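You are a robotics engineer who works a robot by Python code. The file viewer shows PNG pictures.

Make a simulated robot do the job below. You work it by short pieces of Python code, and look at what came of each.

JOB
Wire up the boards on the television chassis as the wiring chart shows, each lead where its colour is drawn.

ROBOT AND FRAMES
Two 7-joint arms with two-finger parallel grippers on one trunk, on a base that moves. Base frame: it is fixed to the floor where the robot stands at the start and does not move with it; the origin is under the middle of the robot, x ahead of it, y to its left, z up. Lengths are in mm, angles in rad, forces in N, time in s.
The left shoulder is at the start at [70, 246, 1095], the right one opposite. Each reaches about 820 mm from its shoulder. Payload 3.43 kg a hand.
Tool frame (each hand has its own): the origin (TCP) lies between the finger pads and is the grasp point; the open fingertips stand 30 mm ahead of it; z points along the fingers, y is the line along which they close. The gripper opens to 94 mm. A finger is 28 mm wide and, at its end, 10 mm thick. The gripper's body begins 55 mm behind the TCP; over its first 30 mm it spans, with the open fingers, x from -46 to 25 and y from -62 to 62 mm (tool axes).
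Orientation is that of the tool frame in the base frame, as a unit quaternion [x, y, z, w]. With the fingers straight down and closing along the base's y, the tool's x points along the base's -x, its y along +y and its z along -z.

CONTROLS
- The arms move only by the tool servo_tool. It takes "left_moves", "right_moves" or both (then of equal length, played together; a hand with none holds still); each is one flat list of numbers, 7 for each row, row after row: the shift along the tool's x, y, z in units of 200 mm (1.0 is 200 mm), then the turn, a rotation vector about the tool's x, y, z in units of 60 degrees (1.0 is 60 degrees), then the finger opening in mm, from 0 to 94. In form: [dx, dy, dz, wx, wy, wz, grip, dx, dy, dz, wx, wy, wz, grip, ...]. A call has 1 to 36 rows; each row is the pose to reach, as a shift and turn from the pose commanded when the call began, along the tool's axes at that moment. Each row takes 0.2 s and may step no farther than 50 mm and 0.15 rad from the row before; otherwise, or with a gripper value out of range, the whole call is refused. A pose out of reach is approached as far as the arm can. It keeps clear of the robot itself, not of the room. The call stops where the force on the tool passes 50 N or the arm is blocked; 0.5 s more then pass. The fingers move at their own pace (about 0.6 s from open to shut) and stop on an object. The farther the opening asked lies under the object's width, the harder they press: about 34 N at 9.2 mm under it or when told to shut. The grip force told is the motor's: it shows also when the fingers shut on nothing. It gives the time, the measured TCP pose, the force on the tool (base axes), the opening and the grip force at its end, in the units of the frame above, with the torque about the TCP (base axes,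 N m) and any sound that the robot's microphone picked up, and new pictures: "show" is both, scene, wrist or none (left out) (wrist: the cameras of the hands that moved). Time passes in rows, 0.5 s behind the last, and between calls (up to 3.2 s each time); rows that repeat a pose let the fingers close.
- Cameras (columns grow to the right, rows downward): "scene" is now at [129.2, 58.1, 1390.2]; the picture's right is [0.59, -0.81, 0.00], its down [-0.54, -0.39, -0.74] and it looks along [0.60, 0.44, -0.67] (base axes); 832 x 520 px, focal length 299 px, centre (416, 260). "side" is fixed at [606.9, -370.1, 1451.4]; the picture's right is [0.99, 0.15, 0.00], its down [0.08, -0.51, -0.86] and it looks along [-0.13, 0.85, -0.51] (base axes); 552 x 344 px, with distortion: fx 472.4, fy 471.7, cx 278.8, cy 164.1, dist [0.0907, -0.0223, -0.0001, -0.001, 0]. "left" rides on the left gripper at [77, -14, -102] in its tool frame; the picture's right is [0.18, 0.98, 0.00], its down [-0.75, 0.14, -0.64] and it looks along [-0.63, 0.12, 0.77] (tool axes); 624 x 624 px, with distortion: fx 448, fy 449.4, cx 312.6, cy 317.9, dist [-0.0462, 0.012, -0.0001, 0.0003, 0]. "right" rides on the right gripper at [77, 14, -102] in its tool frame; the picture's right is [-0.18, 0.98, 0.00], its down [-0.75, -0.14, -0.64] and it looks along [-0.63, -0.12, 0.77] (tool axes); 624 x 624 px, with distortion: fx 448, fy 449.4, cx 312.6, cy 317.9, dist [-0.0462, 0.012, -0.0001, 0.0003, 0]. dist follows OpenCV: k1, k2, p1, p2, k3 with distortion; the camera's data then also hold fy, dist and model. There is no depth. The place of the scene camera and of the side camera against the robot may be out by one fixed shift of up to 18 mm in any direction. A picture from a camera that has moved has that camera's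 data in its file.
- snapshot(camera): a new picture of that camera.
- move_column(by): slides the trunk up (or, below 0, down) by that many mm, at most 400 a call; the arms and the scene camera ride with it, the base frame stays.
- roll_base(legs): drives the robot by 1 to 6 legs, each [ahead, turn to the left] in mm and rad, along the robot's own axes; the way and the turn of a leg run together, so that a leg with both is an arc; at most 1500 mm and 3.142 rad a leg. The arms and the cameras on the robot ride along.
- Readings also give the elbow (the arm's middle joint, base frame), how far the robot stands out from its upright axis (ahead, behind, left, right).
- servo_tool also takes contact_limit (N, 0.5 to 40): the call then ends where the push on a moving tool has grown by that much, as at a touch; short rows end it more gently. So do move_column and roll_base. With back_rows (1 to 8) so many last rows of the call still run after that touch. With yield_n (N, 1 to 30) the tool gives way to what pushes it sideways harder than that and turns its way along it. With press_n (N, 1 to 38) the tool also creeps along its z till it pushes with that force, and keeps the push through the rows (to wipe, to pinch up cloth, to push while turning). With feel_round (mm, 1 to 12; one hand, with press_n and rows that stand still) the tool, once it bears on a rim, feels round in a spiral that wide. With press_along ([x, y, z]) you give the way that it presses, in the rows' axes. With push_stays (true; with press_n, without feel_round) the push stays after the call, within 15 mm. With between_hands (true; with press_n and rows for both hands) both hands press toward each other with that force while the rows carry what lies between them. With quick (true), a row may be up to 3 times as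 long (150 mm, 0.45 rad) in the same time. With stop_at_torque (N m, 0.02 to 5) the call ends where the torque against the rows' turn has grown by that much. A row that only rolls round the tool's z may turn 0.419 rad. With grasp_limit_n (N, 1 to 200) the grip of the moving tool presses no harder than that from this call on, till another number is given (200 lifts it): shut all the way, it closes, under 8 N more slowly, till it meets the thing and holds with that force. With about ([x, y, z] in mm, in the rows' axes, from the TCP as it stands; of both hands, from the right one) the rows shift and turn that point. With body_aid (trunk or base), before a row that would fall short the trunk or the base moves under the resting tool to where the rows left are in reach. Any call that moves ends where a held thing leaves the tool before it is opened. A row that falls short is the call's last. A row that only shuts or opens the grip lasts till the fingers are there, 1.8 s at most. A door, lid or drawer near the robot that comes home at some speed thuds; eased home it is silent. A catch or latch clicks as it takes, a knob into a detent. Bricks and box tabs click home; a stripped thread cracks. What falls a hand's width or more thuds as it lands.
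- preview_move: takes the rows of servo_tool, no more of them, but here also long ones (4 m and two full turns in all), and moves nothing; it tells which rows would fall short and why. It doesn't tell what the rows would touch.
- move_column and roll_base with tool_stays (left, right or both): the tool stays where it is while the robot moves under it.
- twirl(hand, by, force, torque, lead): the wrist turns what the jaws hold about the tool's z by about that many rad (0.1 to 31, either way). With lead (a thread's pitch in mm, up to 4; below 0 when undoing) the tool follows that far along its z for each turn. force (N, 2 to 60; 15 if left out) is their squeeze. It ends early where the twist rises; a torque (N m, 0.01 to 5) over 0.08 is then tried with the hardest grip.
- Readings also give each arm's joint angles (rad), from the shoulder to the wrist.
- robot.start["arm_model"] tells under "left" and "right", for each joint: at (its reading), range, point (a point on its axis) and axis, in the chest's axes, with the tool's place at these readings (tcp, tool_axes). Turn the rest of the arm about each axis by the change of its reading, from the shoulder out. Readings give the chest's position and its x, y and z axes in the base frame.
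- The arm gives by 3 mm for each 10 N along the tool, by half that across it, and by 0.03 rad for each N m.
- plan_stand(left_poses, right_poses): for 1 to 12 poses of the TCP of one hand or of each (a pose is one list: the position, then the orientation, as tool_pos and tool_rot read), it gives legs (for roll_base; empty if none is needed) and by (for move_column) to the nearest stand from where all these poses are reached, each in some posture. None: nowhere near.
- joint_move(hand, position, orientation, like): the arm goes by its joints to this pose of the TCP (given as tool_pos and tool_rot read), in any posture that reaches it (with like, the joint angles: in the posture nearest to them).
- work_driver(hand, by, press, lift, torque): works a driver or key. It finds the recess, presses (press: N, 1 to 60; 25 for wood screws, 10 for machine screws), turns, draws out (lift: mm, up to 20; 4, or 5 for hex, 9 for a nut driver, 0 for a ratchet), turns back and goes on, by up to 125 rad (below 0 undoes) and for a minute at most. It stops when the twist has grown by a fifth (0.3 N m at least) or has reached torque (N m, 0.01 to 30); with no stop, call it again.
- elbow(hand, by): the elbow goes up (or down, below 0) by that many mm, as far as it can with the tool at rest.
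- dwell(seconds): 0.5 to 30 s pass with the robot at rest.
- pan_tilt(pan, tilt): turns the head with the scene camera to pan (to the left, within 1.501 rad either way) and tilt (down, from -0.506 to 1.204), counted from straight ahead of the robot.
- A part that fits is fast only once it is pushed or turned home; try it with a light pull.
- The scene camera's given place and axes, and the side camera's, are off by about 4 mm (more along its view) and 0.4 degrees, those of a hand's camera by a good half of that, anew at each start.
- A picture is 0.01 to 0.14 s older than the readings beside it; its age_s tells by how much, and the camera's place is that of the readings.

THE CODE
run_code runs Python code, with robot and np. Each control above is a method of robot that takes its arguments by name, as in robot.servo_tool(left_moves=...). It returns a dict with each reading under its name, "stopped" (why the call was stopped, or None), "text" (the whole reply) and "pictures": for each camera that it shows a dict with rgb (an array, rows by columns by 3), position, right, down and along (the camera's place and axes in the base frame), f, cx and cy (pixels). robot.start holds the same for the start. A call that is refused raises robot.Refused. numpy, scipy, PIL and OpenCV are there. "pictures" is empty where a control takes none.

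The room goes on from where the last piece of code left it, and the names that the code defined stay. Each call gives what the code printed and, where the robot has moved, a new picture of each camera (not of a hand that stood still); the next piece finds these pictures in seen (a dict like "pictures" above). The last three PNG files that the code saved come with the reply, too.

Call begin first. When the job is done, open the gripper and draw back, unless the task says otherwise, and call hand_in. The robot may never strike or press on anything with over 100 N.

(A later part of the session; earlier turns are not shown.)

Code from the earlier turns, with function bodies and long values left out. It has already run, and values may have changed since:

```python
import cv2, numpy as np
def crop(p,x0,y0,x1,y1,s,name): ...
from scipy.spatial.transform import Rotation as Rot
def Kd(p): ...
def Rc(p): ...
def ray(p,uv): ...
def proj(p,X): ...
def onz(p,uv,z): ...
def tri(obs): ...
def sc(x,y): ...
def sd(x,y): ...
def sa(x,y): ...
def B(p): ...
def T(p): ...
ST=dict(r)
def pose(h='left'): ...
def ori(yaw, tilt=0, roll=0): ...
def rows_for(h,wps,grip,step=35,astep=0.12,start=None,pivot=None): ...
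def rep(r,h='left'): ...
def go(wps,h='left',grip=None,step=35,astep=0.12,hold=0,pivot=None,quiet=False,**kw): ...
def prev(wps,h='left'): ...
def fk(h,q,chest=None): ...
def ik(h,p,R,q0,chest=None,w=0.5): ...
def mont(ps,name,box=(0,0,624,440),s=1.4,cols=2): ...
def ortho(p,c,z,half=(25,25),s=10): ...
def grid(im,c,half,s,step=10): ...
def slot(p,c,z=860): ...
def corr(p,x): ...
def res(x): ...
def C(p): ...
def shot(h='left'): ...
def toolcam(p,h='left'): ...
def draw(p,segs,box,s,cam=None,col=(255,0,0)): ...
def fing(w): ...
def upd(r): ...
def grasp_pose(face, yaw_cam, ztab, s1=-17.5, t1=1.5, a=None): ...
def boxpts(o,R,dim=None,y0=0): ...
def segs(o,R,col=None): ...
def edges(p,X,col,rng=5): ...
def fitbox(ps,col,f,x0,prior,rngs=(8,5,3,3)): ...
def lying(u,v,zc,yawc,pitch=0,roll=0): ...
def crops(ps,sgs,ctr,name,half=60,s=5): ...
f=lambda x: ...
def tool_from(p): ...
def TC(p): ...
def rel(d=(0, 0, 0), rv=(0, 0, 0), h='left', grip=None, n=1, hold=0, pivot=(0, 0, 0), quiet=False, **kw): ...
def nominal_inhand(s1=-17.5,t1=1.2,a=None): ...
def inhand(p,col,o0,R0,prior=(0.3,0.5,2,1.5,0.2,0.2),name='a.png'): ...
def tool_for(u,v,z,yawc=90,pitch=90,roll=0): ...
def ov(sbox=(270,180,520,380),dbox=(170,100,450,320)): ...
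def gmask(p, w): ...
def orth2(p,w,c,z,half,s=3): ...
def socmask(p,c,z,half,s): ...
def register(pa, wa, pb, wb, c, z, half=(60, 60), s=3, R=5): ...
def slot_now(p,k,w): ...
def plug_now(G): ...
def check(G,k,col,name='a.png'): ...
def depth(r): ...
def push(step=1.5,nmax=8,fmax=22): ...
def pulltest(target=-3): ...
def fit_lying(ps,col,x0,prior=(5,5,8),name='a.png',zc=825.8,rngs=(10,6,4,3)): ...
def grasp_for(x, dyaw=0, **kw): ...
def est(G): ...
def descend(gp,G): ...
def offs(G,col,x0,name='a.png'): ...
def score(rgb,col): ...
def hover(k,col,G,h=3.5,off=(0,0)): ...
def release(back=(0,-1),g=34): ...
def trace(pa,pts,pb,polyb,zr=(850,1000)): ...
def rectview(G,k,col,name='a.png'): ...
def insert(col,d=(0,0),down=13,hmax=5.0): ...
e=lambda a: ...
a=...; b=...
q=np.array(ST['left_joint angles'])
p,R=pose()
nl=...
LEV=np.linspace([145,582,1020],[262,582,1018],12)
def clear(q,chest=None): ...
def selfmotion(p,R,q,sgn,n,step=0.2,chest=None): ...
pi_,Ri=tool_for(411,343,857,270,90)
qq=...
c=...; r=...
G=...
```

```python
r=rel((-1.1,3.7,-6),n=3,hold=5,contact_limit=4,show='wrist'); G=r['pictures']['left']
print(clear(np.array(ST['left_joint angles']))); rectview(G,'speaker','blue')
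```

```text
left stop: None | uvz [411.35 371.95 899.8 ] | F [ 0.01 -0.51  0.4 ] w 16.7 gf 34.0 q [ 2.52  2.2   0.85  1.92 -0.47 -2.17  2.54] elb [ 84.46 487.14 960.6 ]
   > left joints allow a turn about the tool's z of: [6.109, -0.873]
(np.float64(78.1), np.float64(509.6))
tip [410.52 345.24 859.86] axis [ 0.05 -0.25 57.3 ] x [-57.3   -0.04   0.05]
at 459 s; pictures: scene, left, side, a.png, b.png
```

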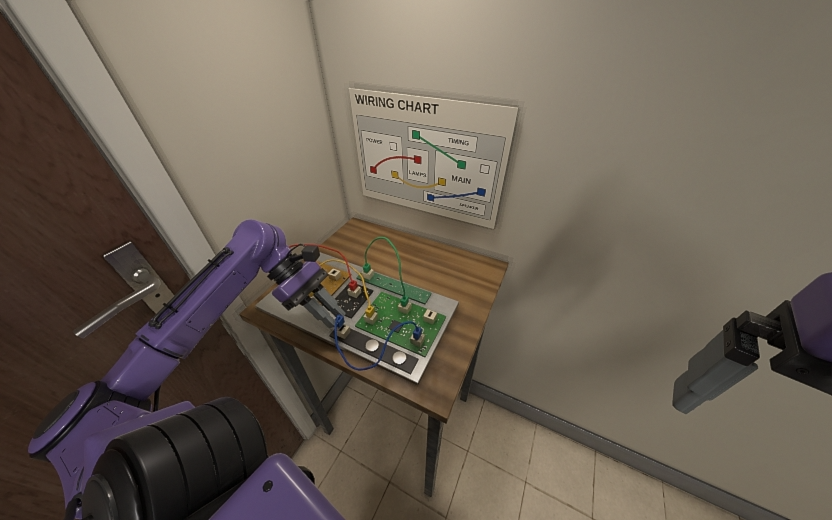

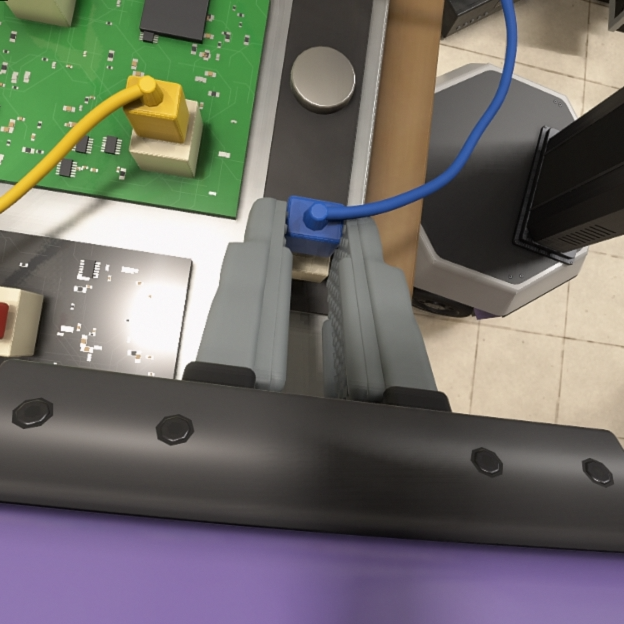

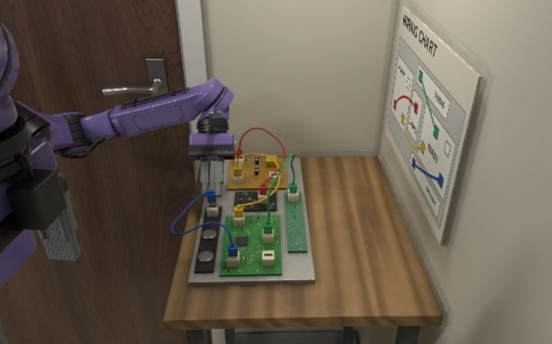

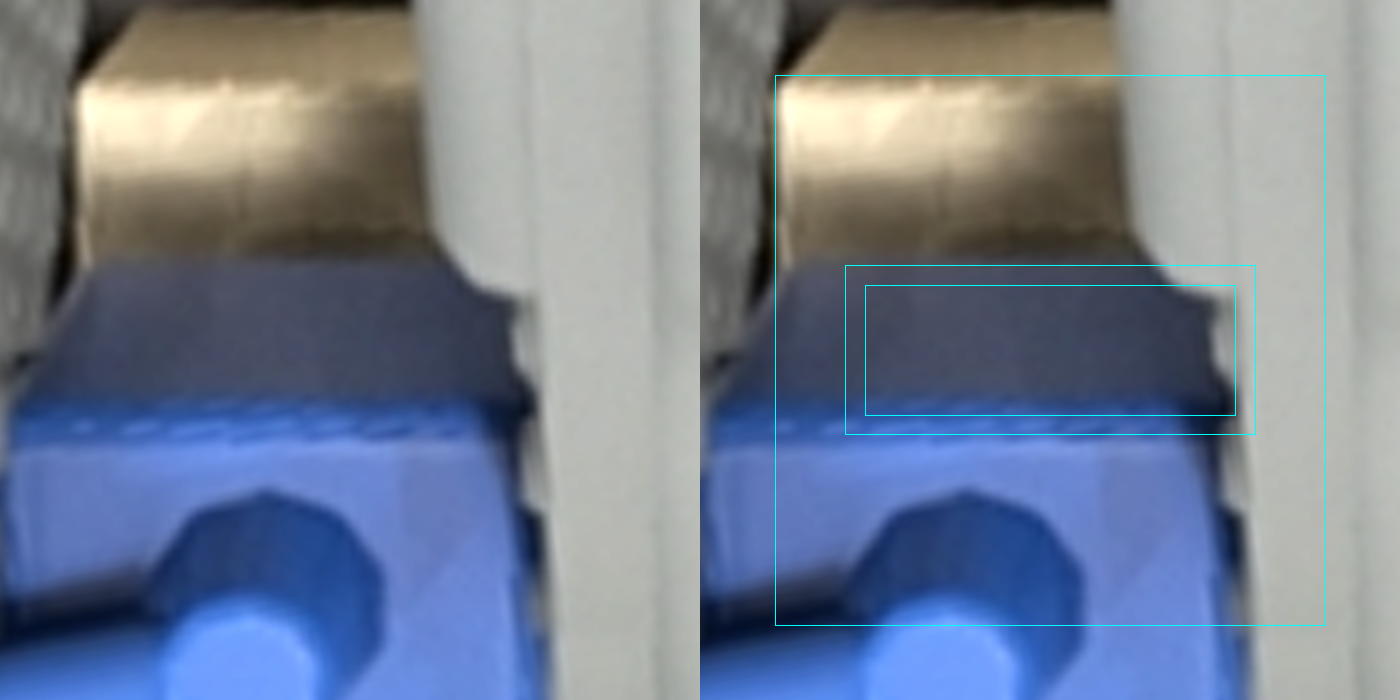

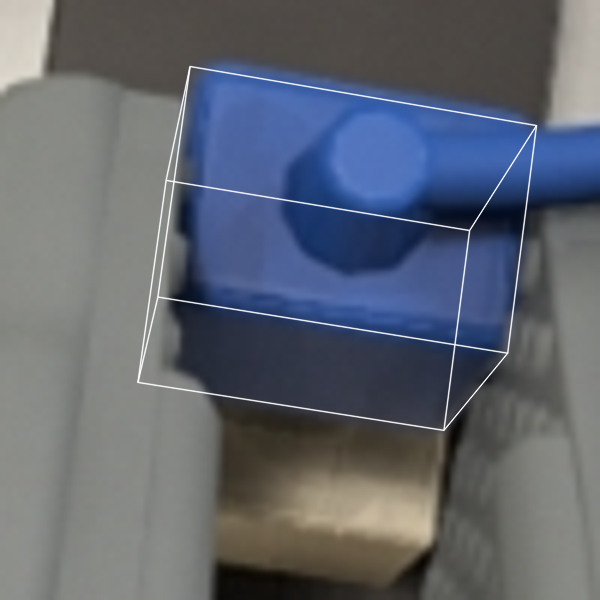

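```python
r=rel((0,-1.05,0),hold=4,show='wrist'); G=r['pictures']['left']; rectview(G,'speaker','blue')
print(clear(np.array(ST['left_joint angles'])))
```

```text
left stop: None | uvz [411.5 370.5 897.8] | F [ 0.23 -0.45  0.2 ] w 16.7 gf 33.8 q [ 2.52  2.2   0.85  1.93 -0.48 -2.16  2.54] elb [ 83.53 484.76 956.8 ]
   > left joints allow a turn about the tool's z of: [6.109, -0.873]
tip [410.34 344.14 859.59] axis [ 0.09 -0.22 57.3 ] x [-57.3   -0.2    0.09]
(np.float64(78.9), np.float64(509.1))
at 460 s; pictures: scene, side, a.png, b.png
```

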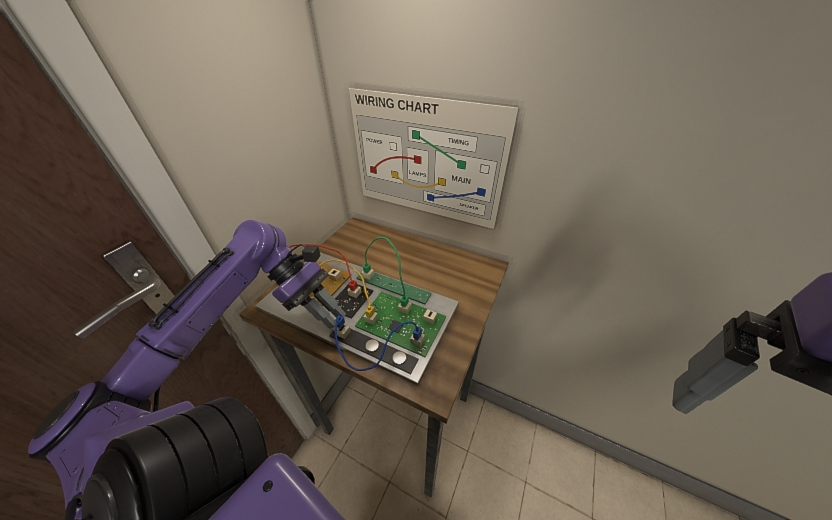

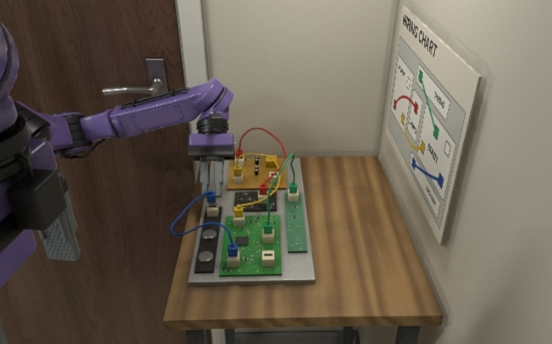

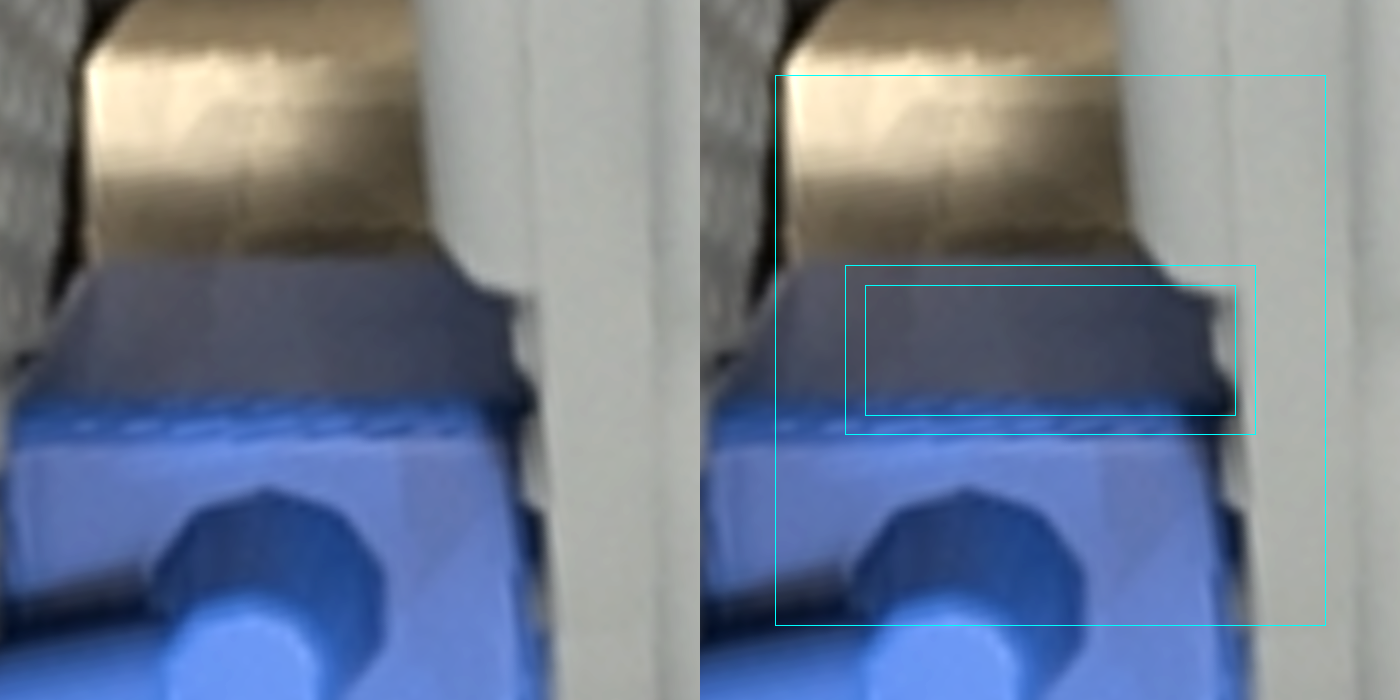

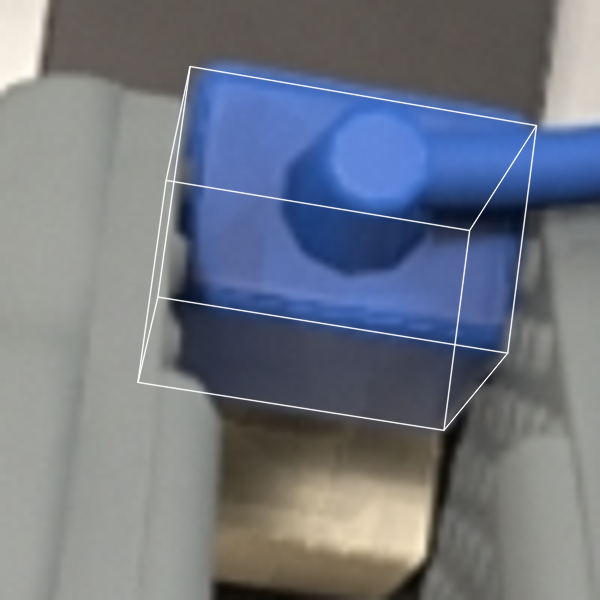

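```python
G,ok=insert('blue',(0.2,0)); print(ok); print(clear(np.array(ST['left_joint angles'])))
```

```text
stopped in row 11 (left hand): the force on the tool changed by as much as was asked; the commanded pose now lies on the row's line, as far along as the tool got []
  face above socket: cam 5.1  reading 3.9 torque [ 0.02 -0.01 -0.02]
0 F [-0.36  0.27  2.9 ] []  face above socket: cam 5.2  reading 3.9 torque [-0.04  0.02 -0.01]
1 F [ 0.75 -2.06  7.4 ] []  face above socket: cam 5.4  reading 3.7 torque [-0.21 -0.04  0.01]
2 F [-1.73 -0.61  6.9 ] []  face above socket: cam 4.8  reading 1.8 torque [-0.25  0.08 -0.05]
3 F [ 0.63 -2.14 11.9 ] []  face above socket: cam 2.6  reading 2.5 torque [-0.31 -0.01  0.02]
4 F [0.89 0.45 8.9 ] ['heard: snap']  face above socket: cam 0.1  reading -0.6 torque [-0.21 -0.01 -0.02]
5 F [-0.11  1.65  9.8 ] []  face above socket: cam 0.4  reading -1.6 torque [-0.23  0.03 -0.03]
6 F [ 0.68  1.   17.3 ] []  face above socket: cam -0.8  reading -1.6 torque [-0.28  0.11 -0.02]
True
(np.float64(83.7), np.float64(506.5))
at 468 s; pictures: scene, left, side
```

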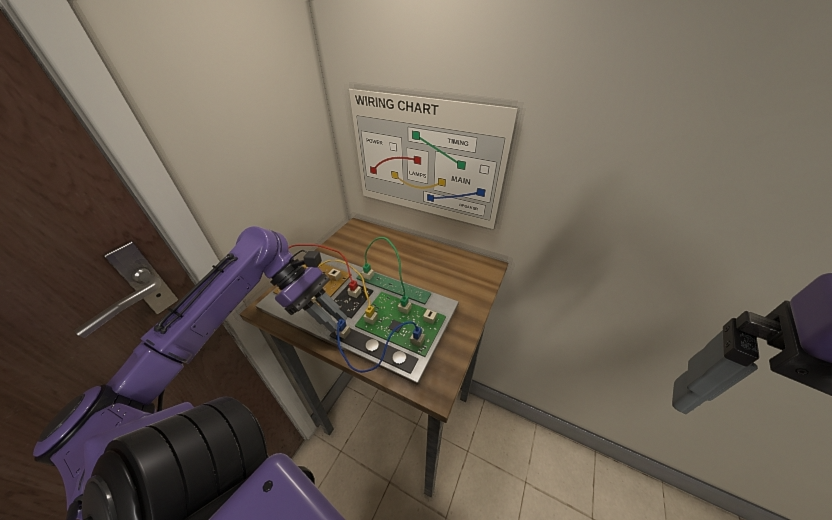

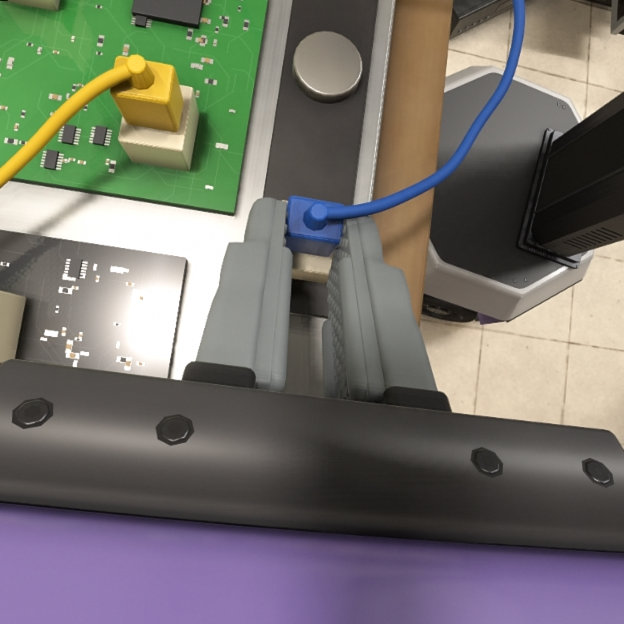

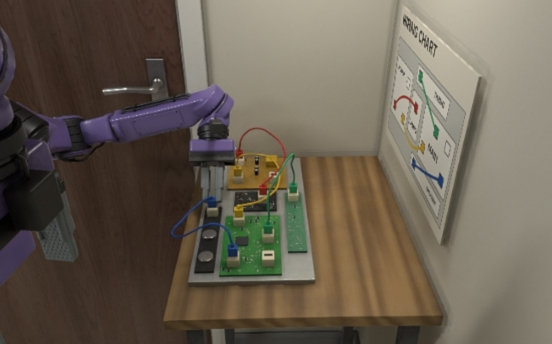

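```python
G=pulltest(); print(clear(np.array(ST['left_joint angles'])))
p,R=pose(); print(T(p), np.round(np.array([T(R[:,i]) for i in range(3)]),3))
```

```text
pull F [0.57 0.91 9.  ] []  face above socket: cam -1.1  reading -1.6 torque [-0.22  0.02 -0.02]
pull F [ 0.4  -0.58  0.2 ] []  face above socket: cam -1.1  reading -1.7 torque [-0.02  0.    0.  ]
pull F [-1.12 -0.61 -2.7 ] []  face above socket: cam -0.9  reading -1.6 torque [ 0.06  0.04 -0.02]
relax F [-0.55 -0.82 -0.6 ]  face above socket: cam -0.9  reading -1.6 torque [0.04 0.01 0.01]
(np.float64(83.7), np.float64(507.0))
[411.23 368.41 885.2 ] [[ 0.   -0.72  0.69]
 [-1.   -0.    0.  ]
 [ 0.   -0.69 -0.72]]
at 471 s; pictures: scene, side
```

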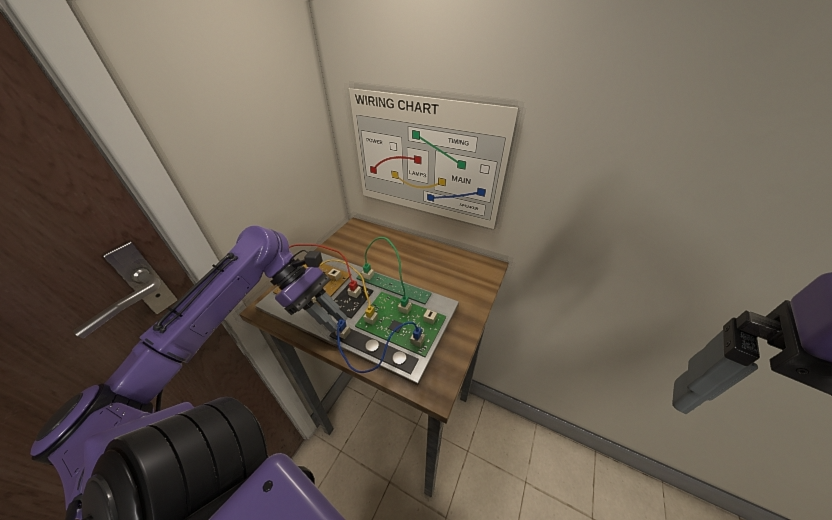

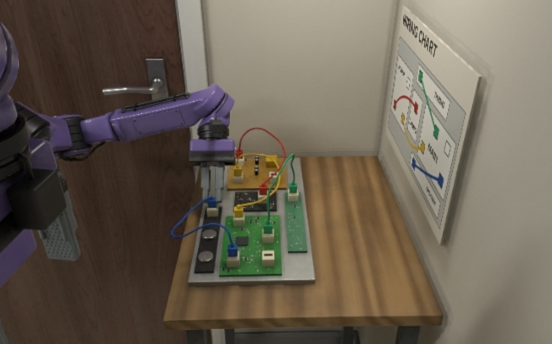

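```python
r=rel(grip=30,hold=4)
print(clear(np.array(ST['left_joint angles'])))
r=rel((0,9,6),n=3,hold=1,contact_limit=5,show='wrist'); print(clear(np.array(ST['left_joint angles'])))
```

```text
left stop: None | uvz [411.34 368.49 885.  ] | F [-0.05 -0.3  -0.6 ] w 29.6 gf 0.0 q [ 2.53  2.21  0.82  1.91 -0.51 -2.14  2.51] elb [ 86.36 481.82 955.6 ]
   > left joints allow a turn about the tool's z of: [6.109, -0.873]
(np.float64(83.6), np.float64(507.1))
left stop: None | uvz [410.44 378.81 889.4 ] | F [-0.38  0.17  0.3 ] w 29.6 gf 0.1 q [ 2.51  2.2   0.85  1.89 -0.48 -2.16  2.5 ] elb [ 79.76 488.68 957.8 ]
   > left joints allow a turn about the tool's z of: [6.109, -0.873]
(np.float64(75.6), np.float64(512.2))
at 473 s; pictures: scene, left, side
```

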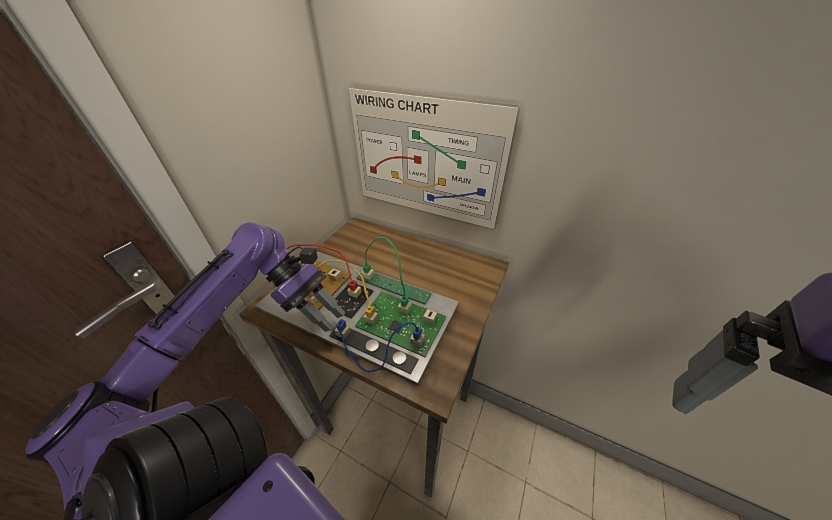

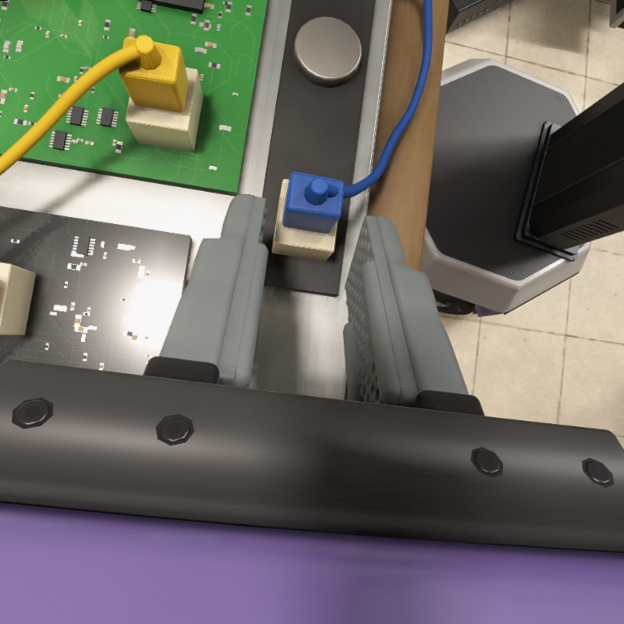

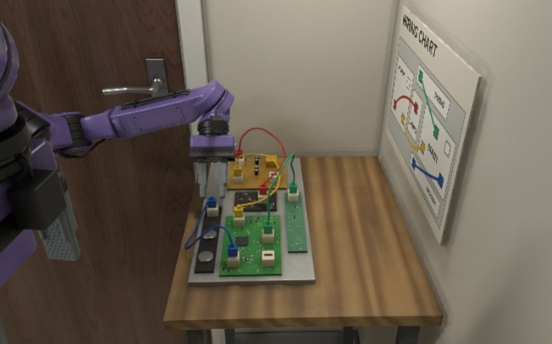

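```python
r=rel((0,0,18),n=3,hold=1,contact_limit=5); print(clear(np.array(ST['left_joint angles'])))
r=rel((0,-10,22),n=3,hold=1,contact_limit=5); print(clear(np.array(ST['left_joint angles'])))
r=rel((0,-25,20),n=3,hold=1,contact_limit=5,show='wrist'); print(clear(np.array(ST['left_joint angles'])))
```

```text
left stop: None | uvz [409.9  379.21 909.6 ] | F [-0.2   0.04 -0.7 ] w 29.6 gf 0.1 q [ 2.48  2.16  0.9   1.9  -0.43 -2.17  2.53] elb [ 84.93 493.76 970.2 ]
   > left joints allow a turn about the tool's z of: [6.109, -0.873]
(np.float64(68.8), np.float64(516.4))
left stop: None | uvz [410.52 368.44 930.6 ] | F [ 0.21 -0.54  0.  ] w 29.6 gf 0.0 q [ 2.47  2.14  0.94  1.94 -0.39 -2.17  2.6 ] elb [ 89.93 496.73 976.7 ]
   > left joints allow a turn about the tool's z of: [6.109, -0.698]
(np.float64(69.6), np.float64(515.2))
left stop: None | uvz [411.92 344.32 951.1 ] | F [-0.48 -0.42 -0.1 ] w 29.6 gf 0.0 q [ 2.49  2.12  0.94  2.01 -0.38 -2.14  2.67] elb [ 93.13 495.35 978.6 ]
   > left joints allow a turn about the tool's z of: [6.283, -0.524]
(np.float64(73.6), np.float64(509.1))
at 478 s; pictures: scene, left, side
```

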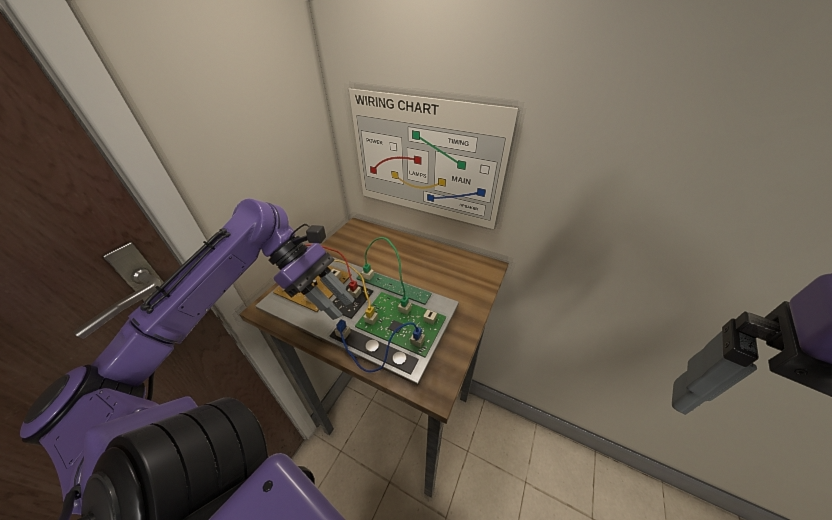

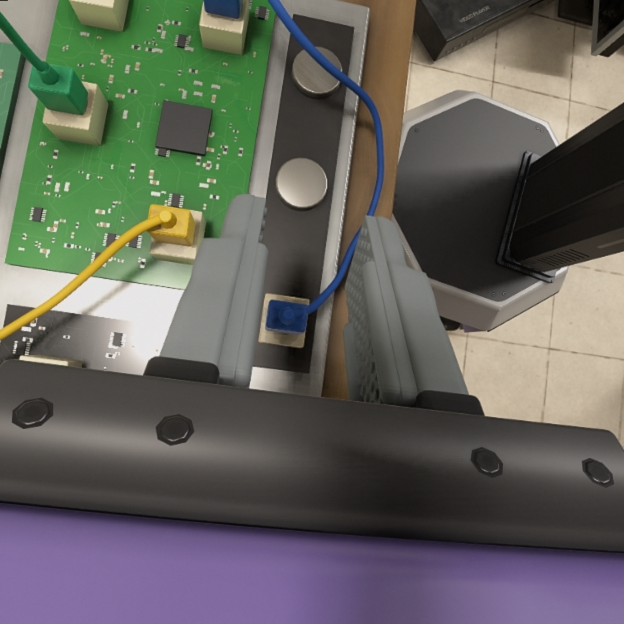

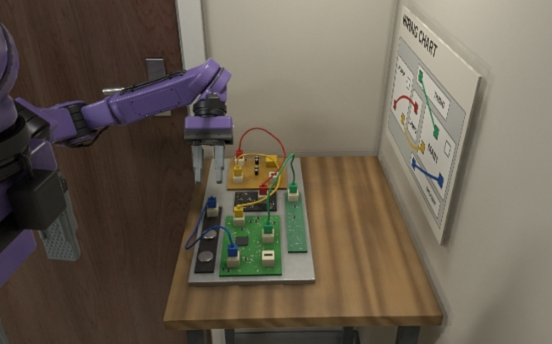

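```python
for d,rv in [((0,-25,20),(4,0,0)),((0,-25,20),(6,0,0)),((0,-25,25),(6,0,0)),((0,-20,25),(6,0,0))]:
    r=rel(d,rv,n=3,hold=1,contact_limit=6); c=clear(np.array(ST['left_joint angles'])); print(c)
    if r['stopped'] or c[0]<68: break
p,R=pose(); print(T(p), np.round(np.array([T(R[:,i]) for i in range(3)]),3))
```

```text
left stop: None | uvz [411.21 319.16 971.5 ] | F [0.2  0.57 0.  ] w 29.6 gf 0.0 q [ 2.48  2.05  0.97  2.09 -0.41 -2.09  2.75] elb [104.02 502.86 993.7 ]
   > left joints allow a turn about the tool's z of: [6.109, -0.349]
(np.float64(79.1), np.float64(503.8))
left stop: None | uvz [411.08 293.89 989.5 ] | F [-0.15 -1.4  -0.2 ] w 29.6 gf 0.1 q [ 2.47  1.95  1.    2.16 -0.44 -2.05  2.86] elb [ 122.44  512.79 1017.1 ]
   > left joints allow a turn about the tool's z of: [6.109, -0.175]
(np.float64(73.7), np.float64(511.3))
left stop: None | uvz [ 411.46  269.75 1016.2 ] | F [ 0.15  0.28 -0.5 ] w 29.6 gf 0.1 q [ 2.47  1.81  1.05  2.2  -0.43 -2.05  2.99] elb [ 146.25  516.47 1051.3 ]
   > left joints allow a turn about the tool's z of: [6.109, 0.0]
(np.float64(73.0), np.float64(516.0))
left stop: None | uvz [ 411.67  249.19 1040.7 ] | F [-0.07 -0.39  0.  ] w 29.6 gf 0.1 q [ 1.57  1.67  1.96  2.22 -0.42 -1.96  3.02] elb [ 159.73  515.7  1110.7 ]
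   > left joints allow a turn about the tool's z of: [5.934, 0.0]
(np.float64(110.2), np.float64(518.0))
[ 411.67  249.19 1040.7 ] [[ 0.   -0.93  0.38]
 [-1.   -0.   -0.  ]
 [ 0.   -0.38 -0.93]]
at 487 s; pictures: scene, left, side
```

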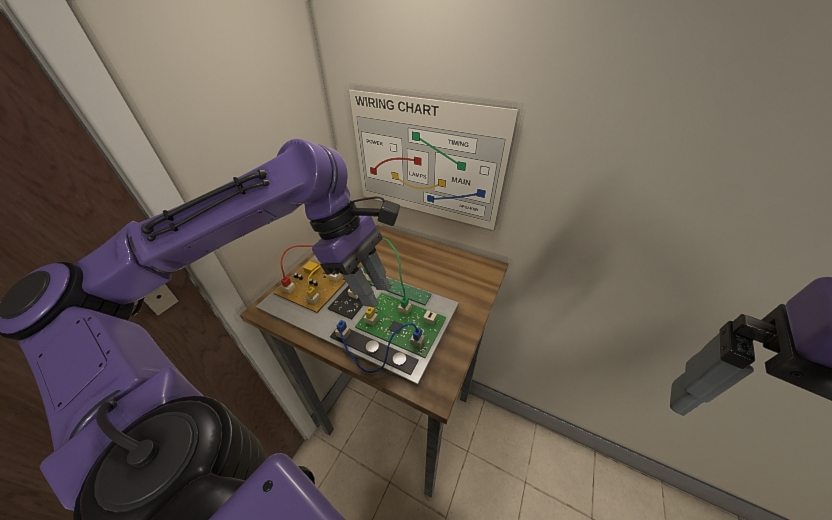

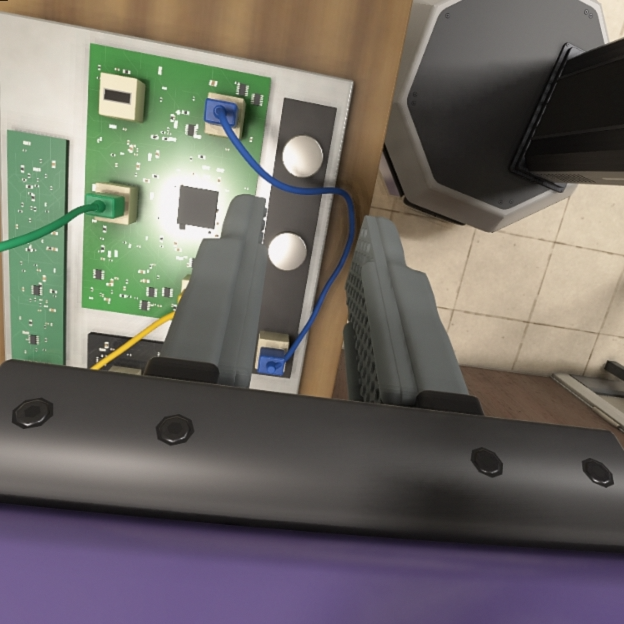

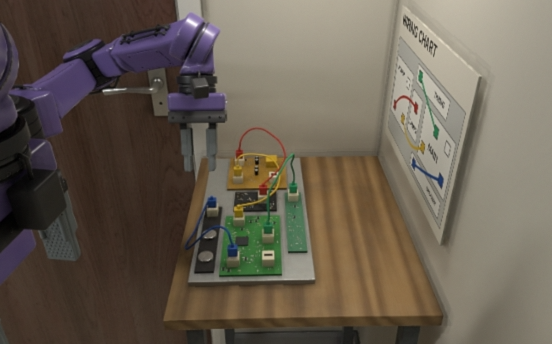

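```python
r=rel((0,0,50),n=3,hold=2,grip=94,contact_limit=8); print(clear(np.array(ST['left_joint angles'])))
wps=[(B((411,260,1100)),ori(240,15)),(B((411,290,1100)),ori(210,12)),(B((411,320,1100)),ori(180,10))]
prev(wps)
```

```text
left stop: None | uvz [ 410.29  250.56 1065.  ] | F [-0.32  0.46  0.2 ] w 93.8 gf 0.0 q [ 1.03  1.69  2.54  2.18 -0.34 -1.97  3.02] elb [ 158.96  515.94 1130.  ]
   > left hand out of reach, approached as far as the arm can: row 2 (row 2: joint 3, 7 at its end (1 is at the shoulder); short by 9.0 mm and 0.0 rad)
   > left joints allow a turn about the tool's z of: [6.109, 0.0]
(np.float64(129.2), np.float64(514.8))
left hand would fall short: row 2 (row 2: joint 3, 7 at its end (1 is at the shoulder); short by 13.0 mm and 0.175 rad; another posture of the arm reaches the last pose; with body_aid the robot looks for a place from which the rows are in reach)
at 488 s; pictures: scene, left, side
```

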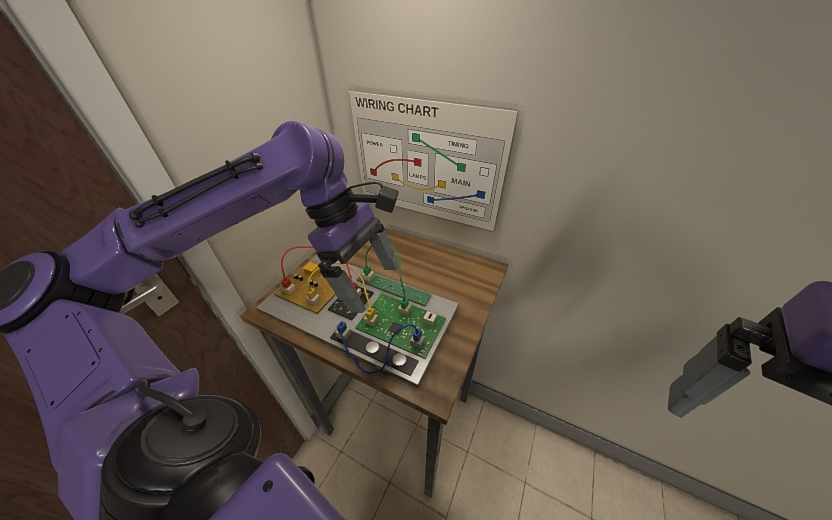

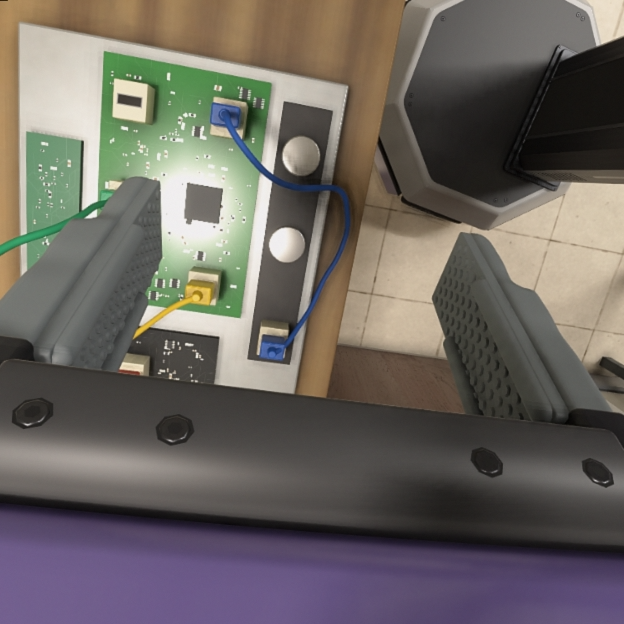

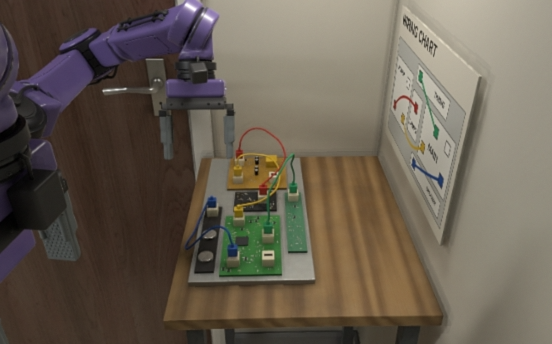

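```python
p,R=pose(); print(T(p))
wps=[(B((411,250,1070)),ori(300,20)),(B((420,260,1080)),ori(330,20)),(B((430,280,1090)),ori(360,20))]
prev(wps)
wps=[(B((411,250,1065)),ori(290,22))]
prev(wps)
```

```text
[ 410.29  250.56 1065.  ]
left hand would fall short: row 1, 2, 3, 4, 5, 6, 7, 8, 9 (row 1: joint 3, 7 at its end (1 is at the shoulder); short by 4.0 mm and 0.122 rad; another posture of the arm reaches the last pose; with body_aid the robot looks for a place from which the rows are in reach)
left hand would fall short: row 1, 2 (row 1: joint 3, 7 at its end (1 is at the shoulder); short by 3.0 mm and 0.105 rad; another posture of the arm reaches the last pose; with body_aid the robot looks for a place from which the rows are in reach)
at 488 s; pictures: scene, side
```

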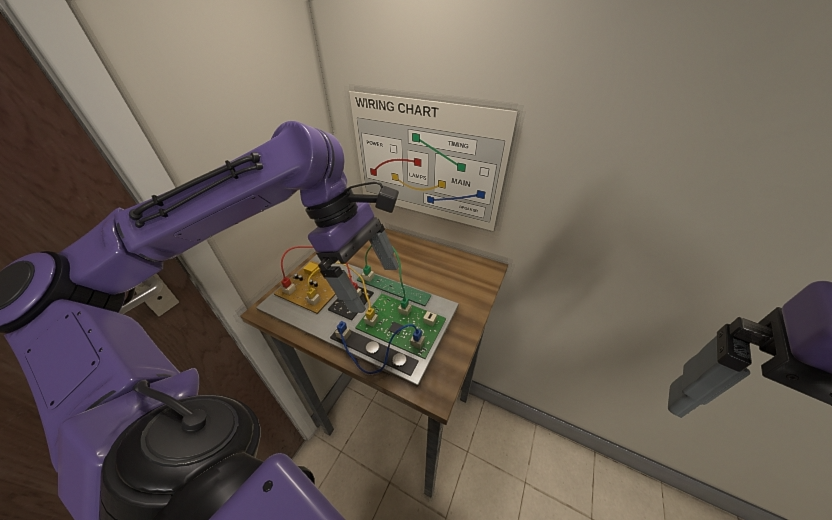

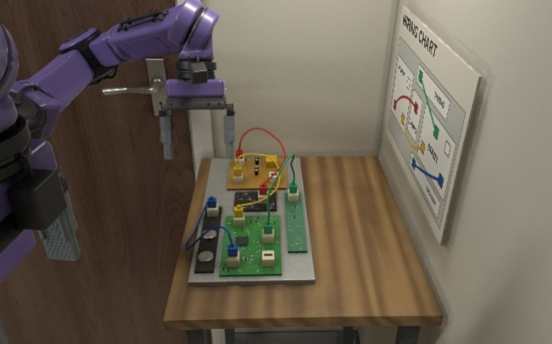

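```python
p,R=pose()
R1=R@Rot.from_euler('z',45,degrees=True).as_matrix()
R2=R@Rot.from_euler('z',90,degrees=True).as_matrix()
prev([(p,R1),(p,R2)])
prev([(p,R1),(p,R2),(B((420,300,1090)),ori(180,15))])
prev([(p,R1),(p,R2),(B((430,300,1080)),ori(180,0))])
print(robot.start['arm_model']['left'] if False else [j['range'] for j in robot.start['arm_model']['left']['joints']] if 'joints' in robot.start['arm_model']['left'] else robot.start['arm_model']['left'].keys())
```

```text
every row is in reach
every row is in reach
every row is in reach
dict_keys(['at', 'range', 'point', 'axis', 'slides', 'tcp', 'tool_axes'])
at 488 s; pictures: scene, side
```

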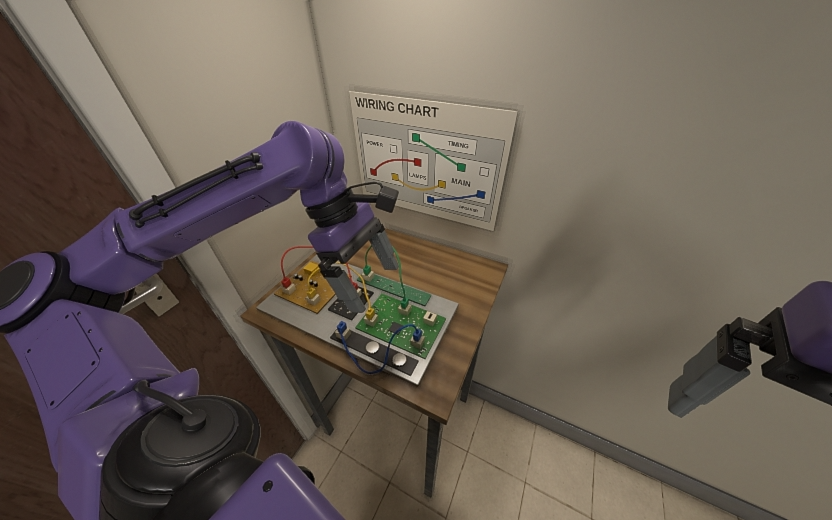

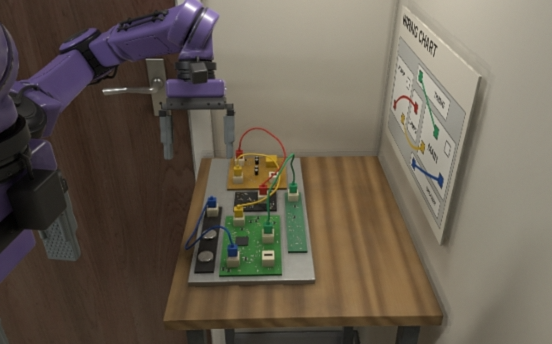

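```python
p,R=pose()
for k in (15,35,60,90):
    Rk=R@Rot.from_euler('z',k,degrees=True).as_matrix()
    r=go([(p,Rk)],hold=1,contact_limit=10); c=clear(np.array(ST['left_joint angles'])); print(c)
    if r['stopped'] or c[0]<95: break
```

```text
left stop: None | uvz [ 410.01  250.71 1064.9 ] | F [-0.28  0.15  0.5 ] w 93.8 gf 0.1 q [ 1.11  1.67  2.48  2.17 -0.32 -2.01  2.79] elb [ 167.25  516.3  1118.6 ]
   > left joints allow a turn about the tool's z of: [5.76, -0.175]
(np.float64(120.8), np.float64(514.6))
left stop: None | uvz [ 411.59  249.31 1066.  ] | F [-0.75  0.95  0.1 ] w 93.8 gf 0.1 q [ 1.16  1.66  2.44  2.17 -0.31 -2.02  2.46] elb [ 163.44  513.72 1115.8 ]
   > left joints allow a turn about the tool's z of: [5.411, -0.524]
(np.float64(115.9), np.float64(515.4))
left stop: None | uvz [ 411.13  251.32 1063.3 ] | F [-0.53 -0.11 -0.5 ] w 93.8 gf 0.1 q [ 1.26  1.65  2.36  2.17 -0.31 -2.04  2.03] elb [ 169.91  512.98 1110.8 ]
   > left joints allow a turn about the tool's z of: [5.061, -0.873]
(np.float64(113.2), np.float64(514.3))
left stop: None | uvz [ 408.37  251.2  1066.1 ] | F [-0.72 -0.07  0.1 ] w 93.8 gf 0.0 q [ 1.33  1.64  2.31  2.17 -0.29 -2.08  1.55] elb [ 171.79  516.71 1106.4 ]
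   > left joints allow a turn about the tool's z of: [4.538, -1.396]
(np.float64(108.6), np.float64(515.0))
at 494 s; pictures: scene, left, side
```

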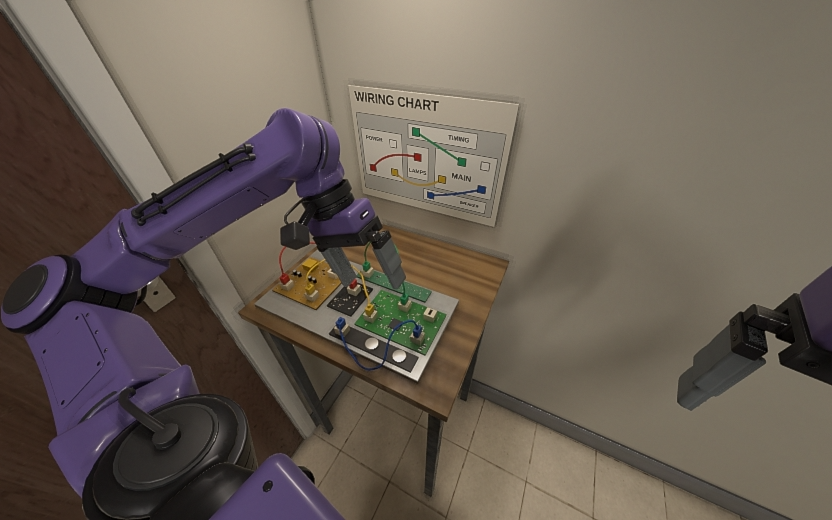

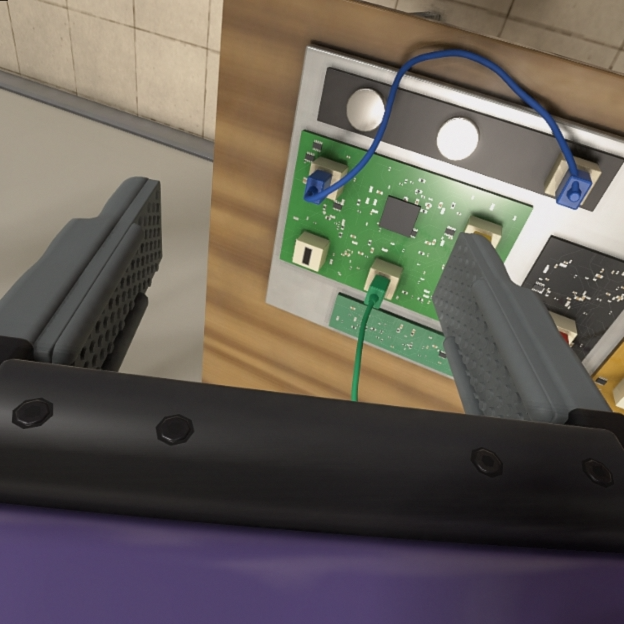

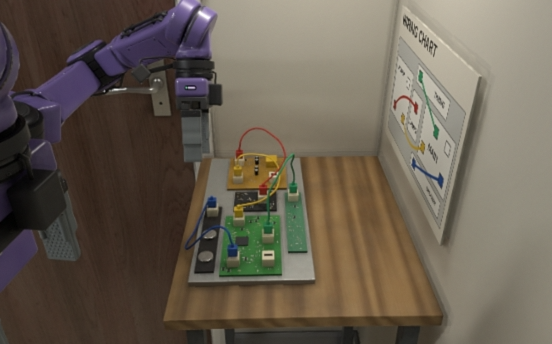

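```python
for pp,RR in [((440,260,1085),None),((465,290,1110),ori(180,0,0)),((470,340,1125),ori(185,0,0))]:
    if RR is None:
        R=pose()[1]; RR=(Rot.from_matrix(R)*Rot.from_rotvec(0.5*(Rot.from_matrix(R).inv()*Rot.from_matrix(ori(180,0))).as_rotvec())).as_matrix()
    r=go([(B(pp),RR)],step=20,hold=2,contact_limit=10); c=clear(np.array(ST['left_joint angles'])); print(c)
    if r['stopped'] or c[0]<90: break
a,b=ov()
w=shot('left'); crop(w,0,0,624,420,2,'a.png')
```

```text
left stop: None | uvz [ 439.65  260.88 1084.9 ] | F [ 0.39 -0.07 -0.8 ] w 93.8 gf 0.1 q [ 1.43  1.41  2.28  2.04 -0.18 -2.51  1.91] elb [ 228.4   495.78 1099.8 ]
   > left joints allow a turn about the tool's z of: [5.061, -1.222]
(np.float64(116.9), np.float64(496.9))
left stop: None | uvz [ 465.8   289.14 1110.  ] | F [-0.61 -0.6  -0.7 ] w 93.8 gf 0.1 q [ 1.96  1.32  1.76  1.89  0.04 -2.88  2.14] elb [ 249.23  482.12 1133.5 ]
   > left joints allow a turn about the tool's z of: [5.061, -1.396]
(np.float64(152.2), np.float64(484.3))
left stop: None | uvz [ 470.72  340.27 1125.6 ] | F [-0.67 -0.9   0.3 ] w 93.8 gf 0.1 q [ 2.38  1.38  1.33  1.8   0.03 -2.88  2.05] elb [ 220.96  492.22 1149.  ]
   > left joints allow a turn about the tool's z of: [4.887, -1.222]
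(np.float64(156.3), np.float64(494.2))
at 501 s; pictures: scene, left, side, b.png, c.png, a.png
```

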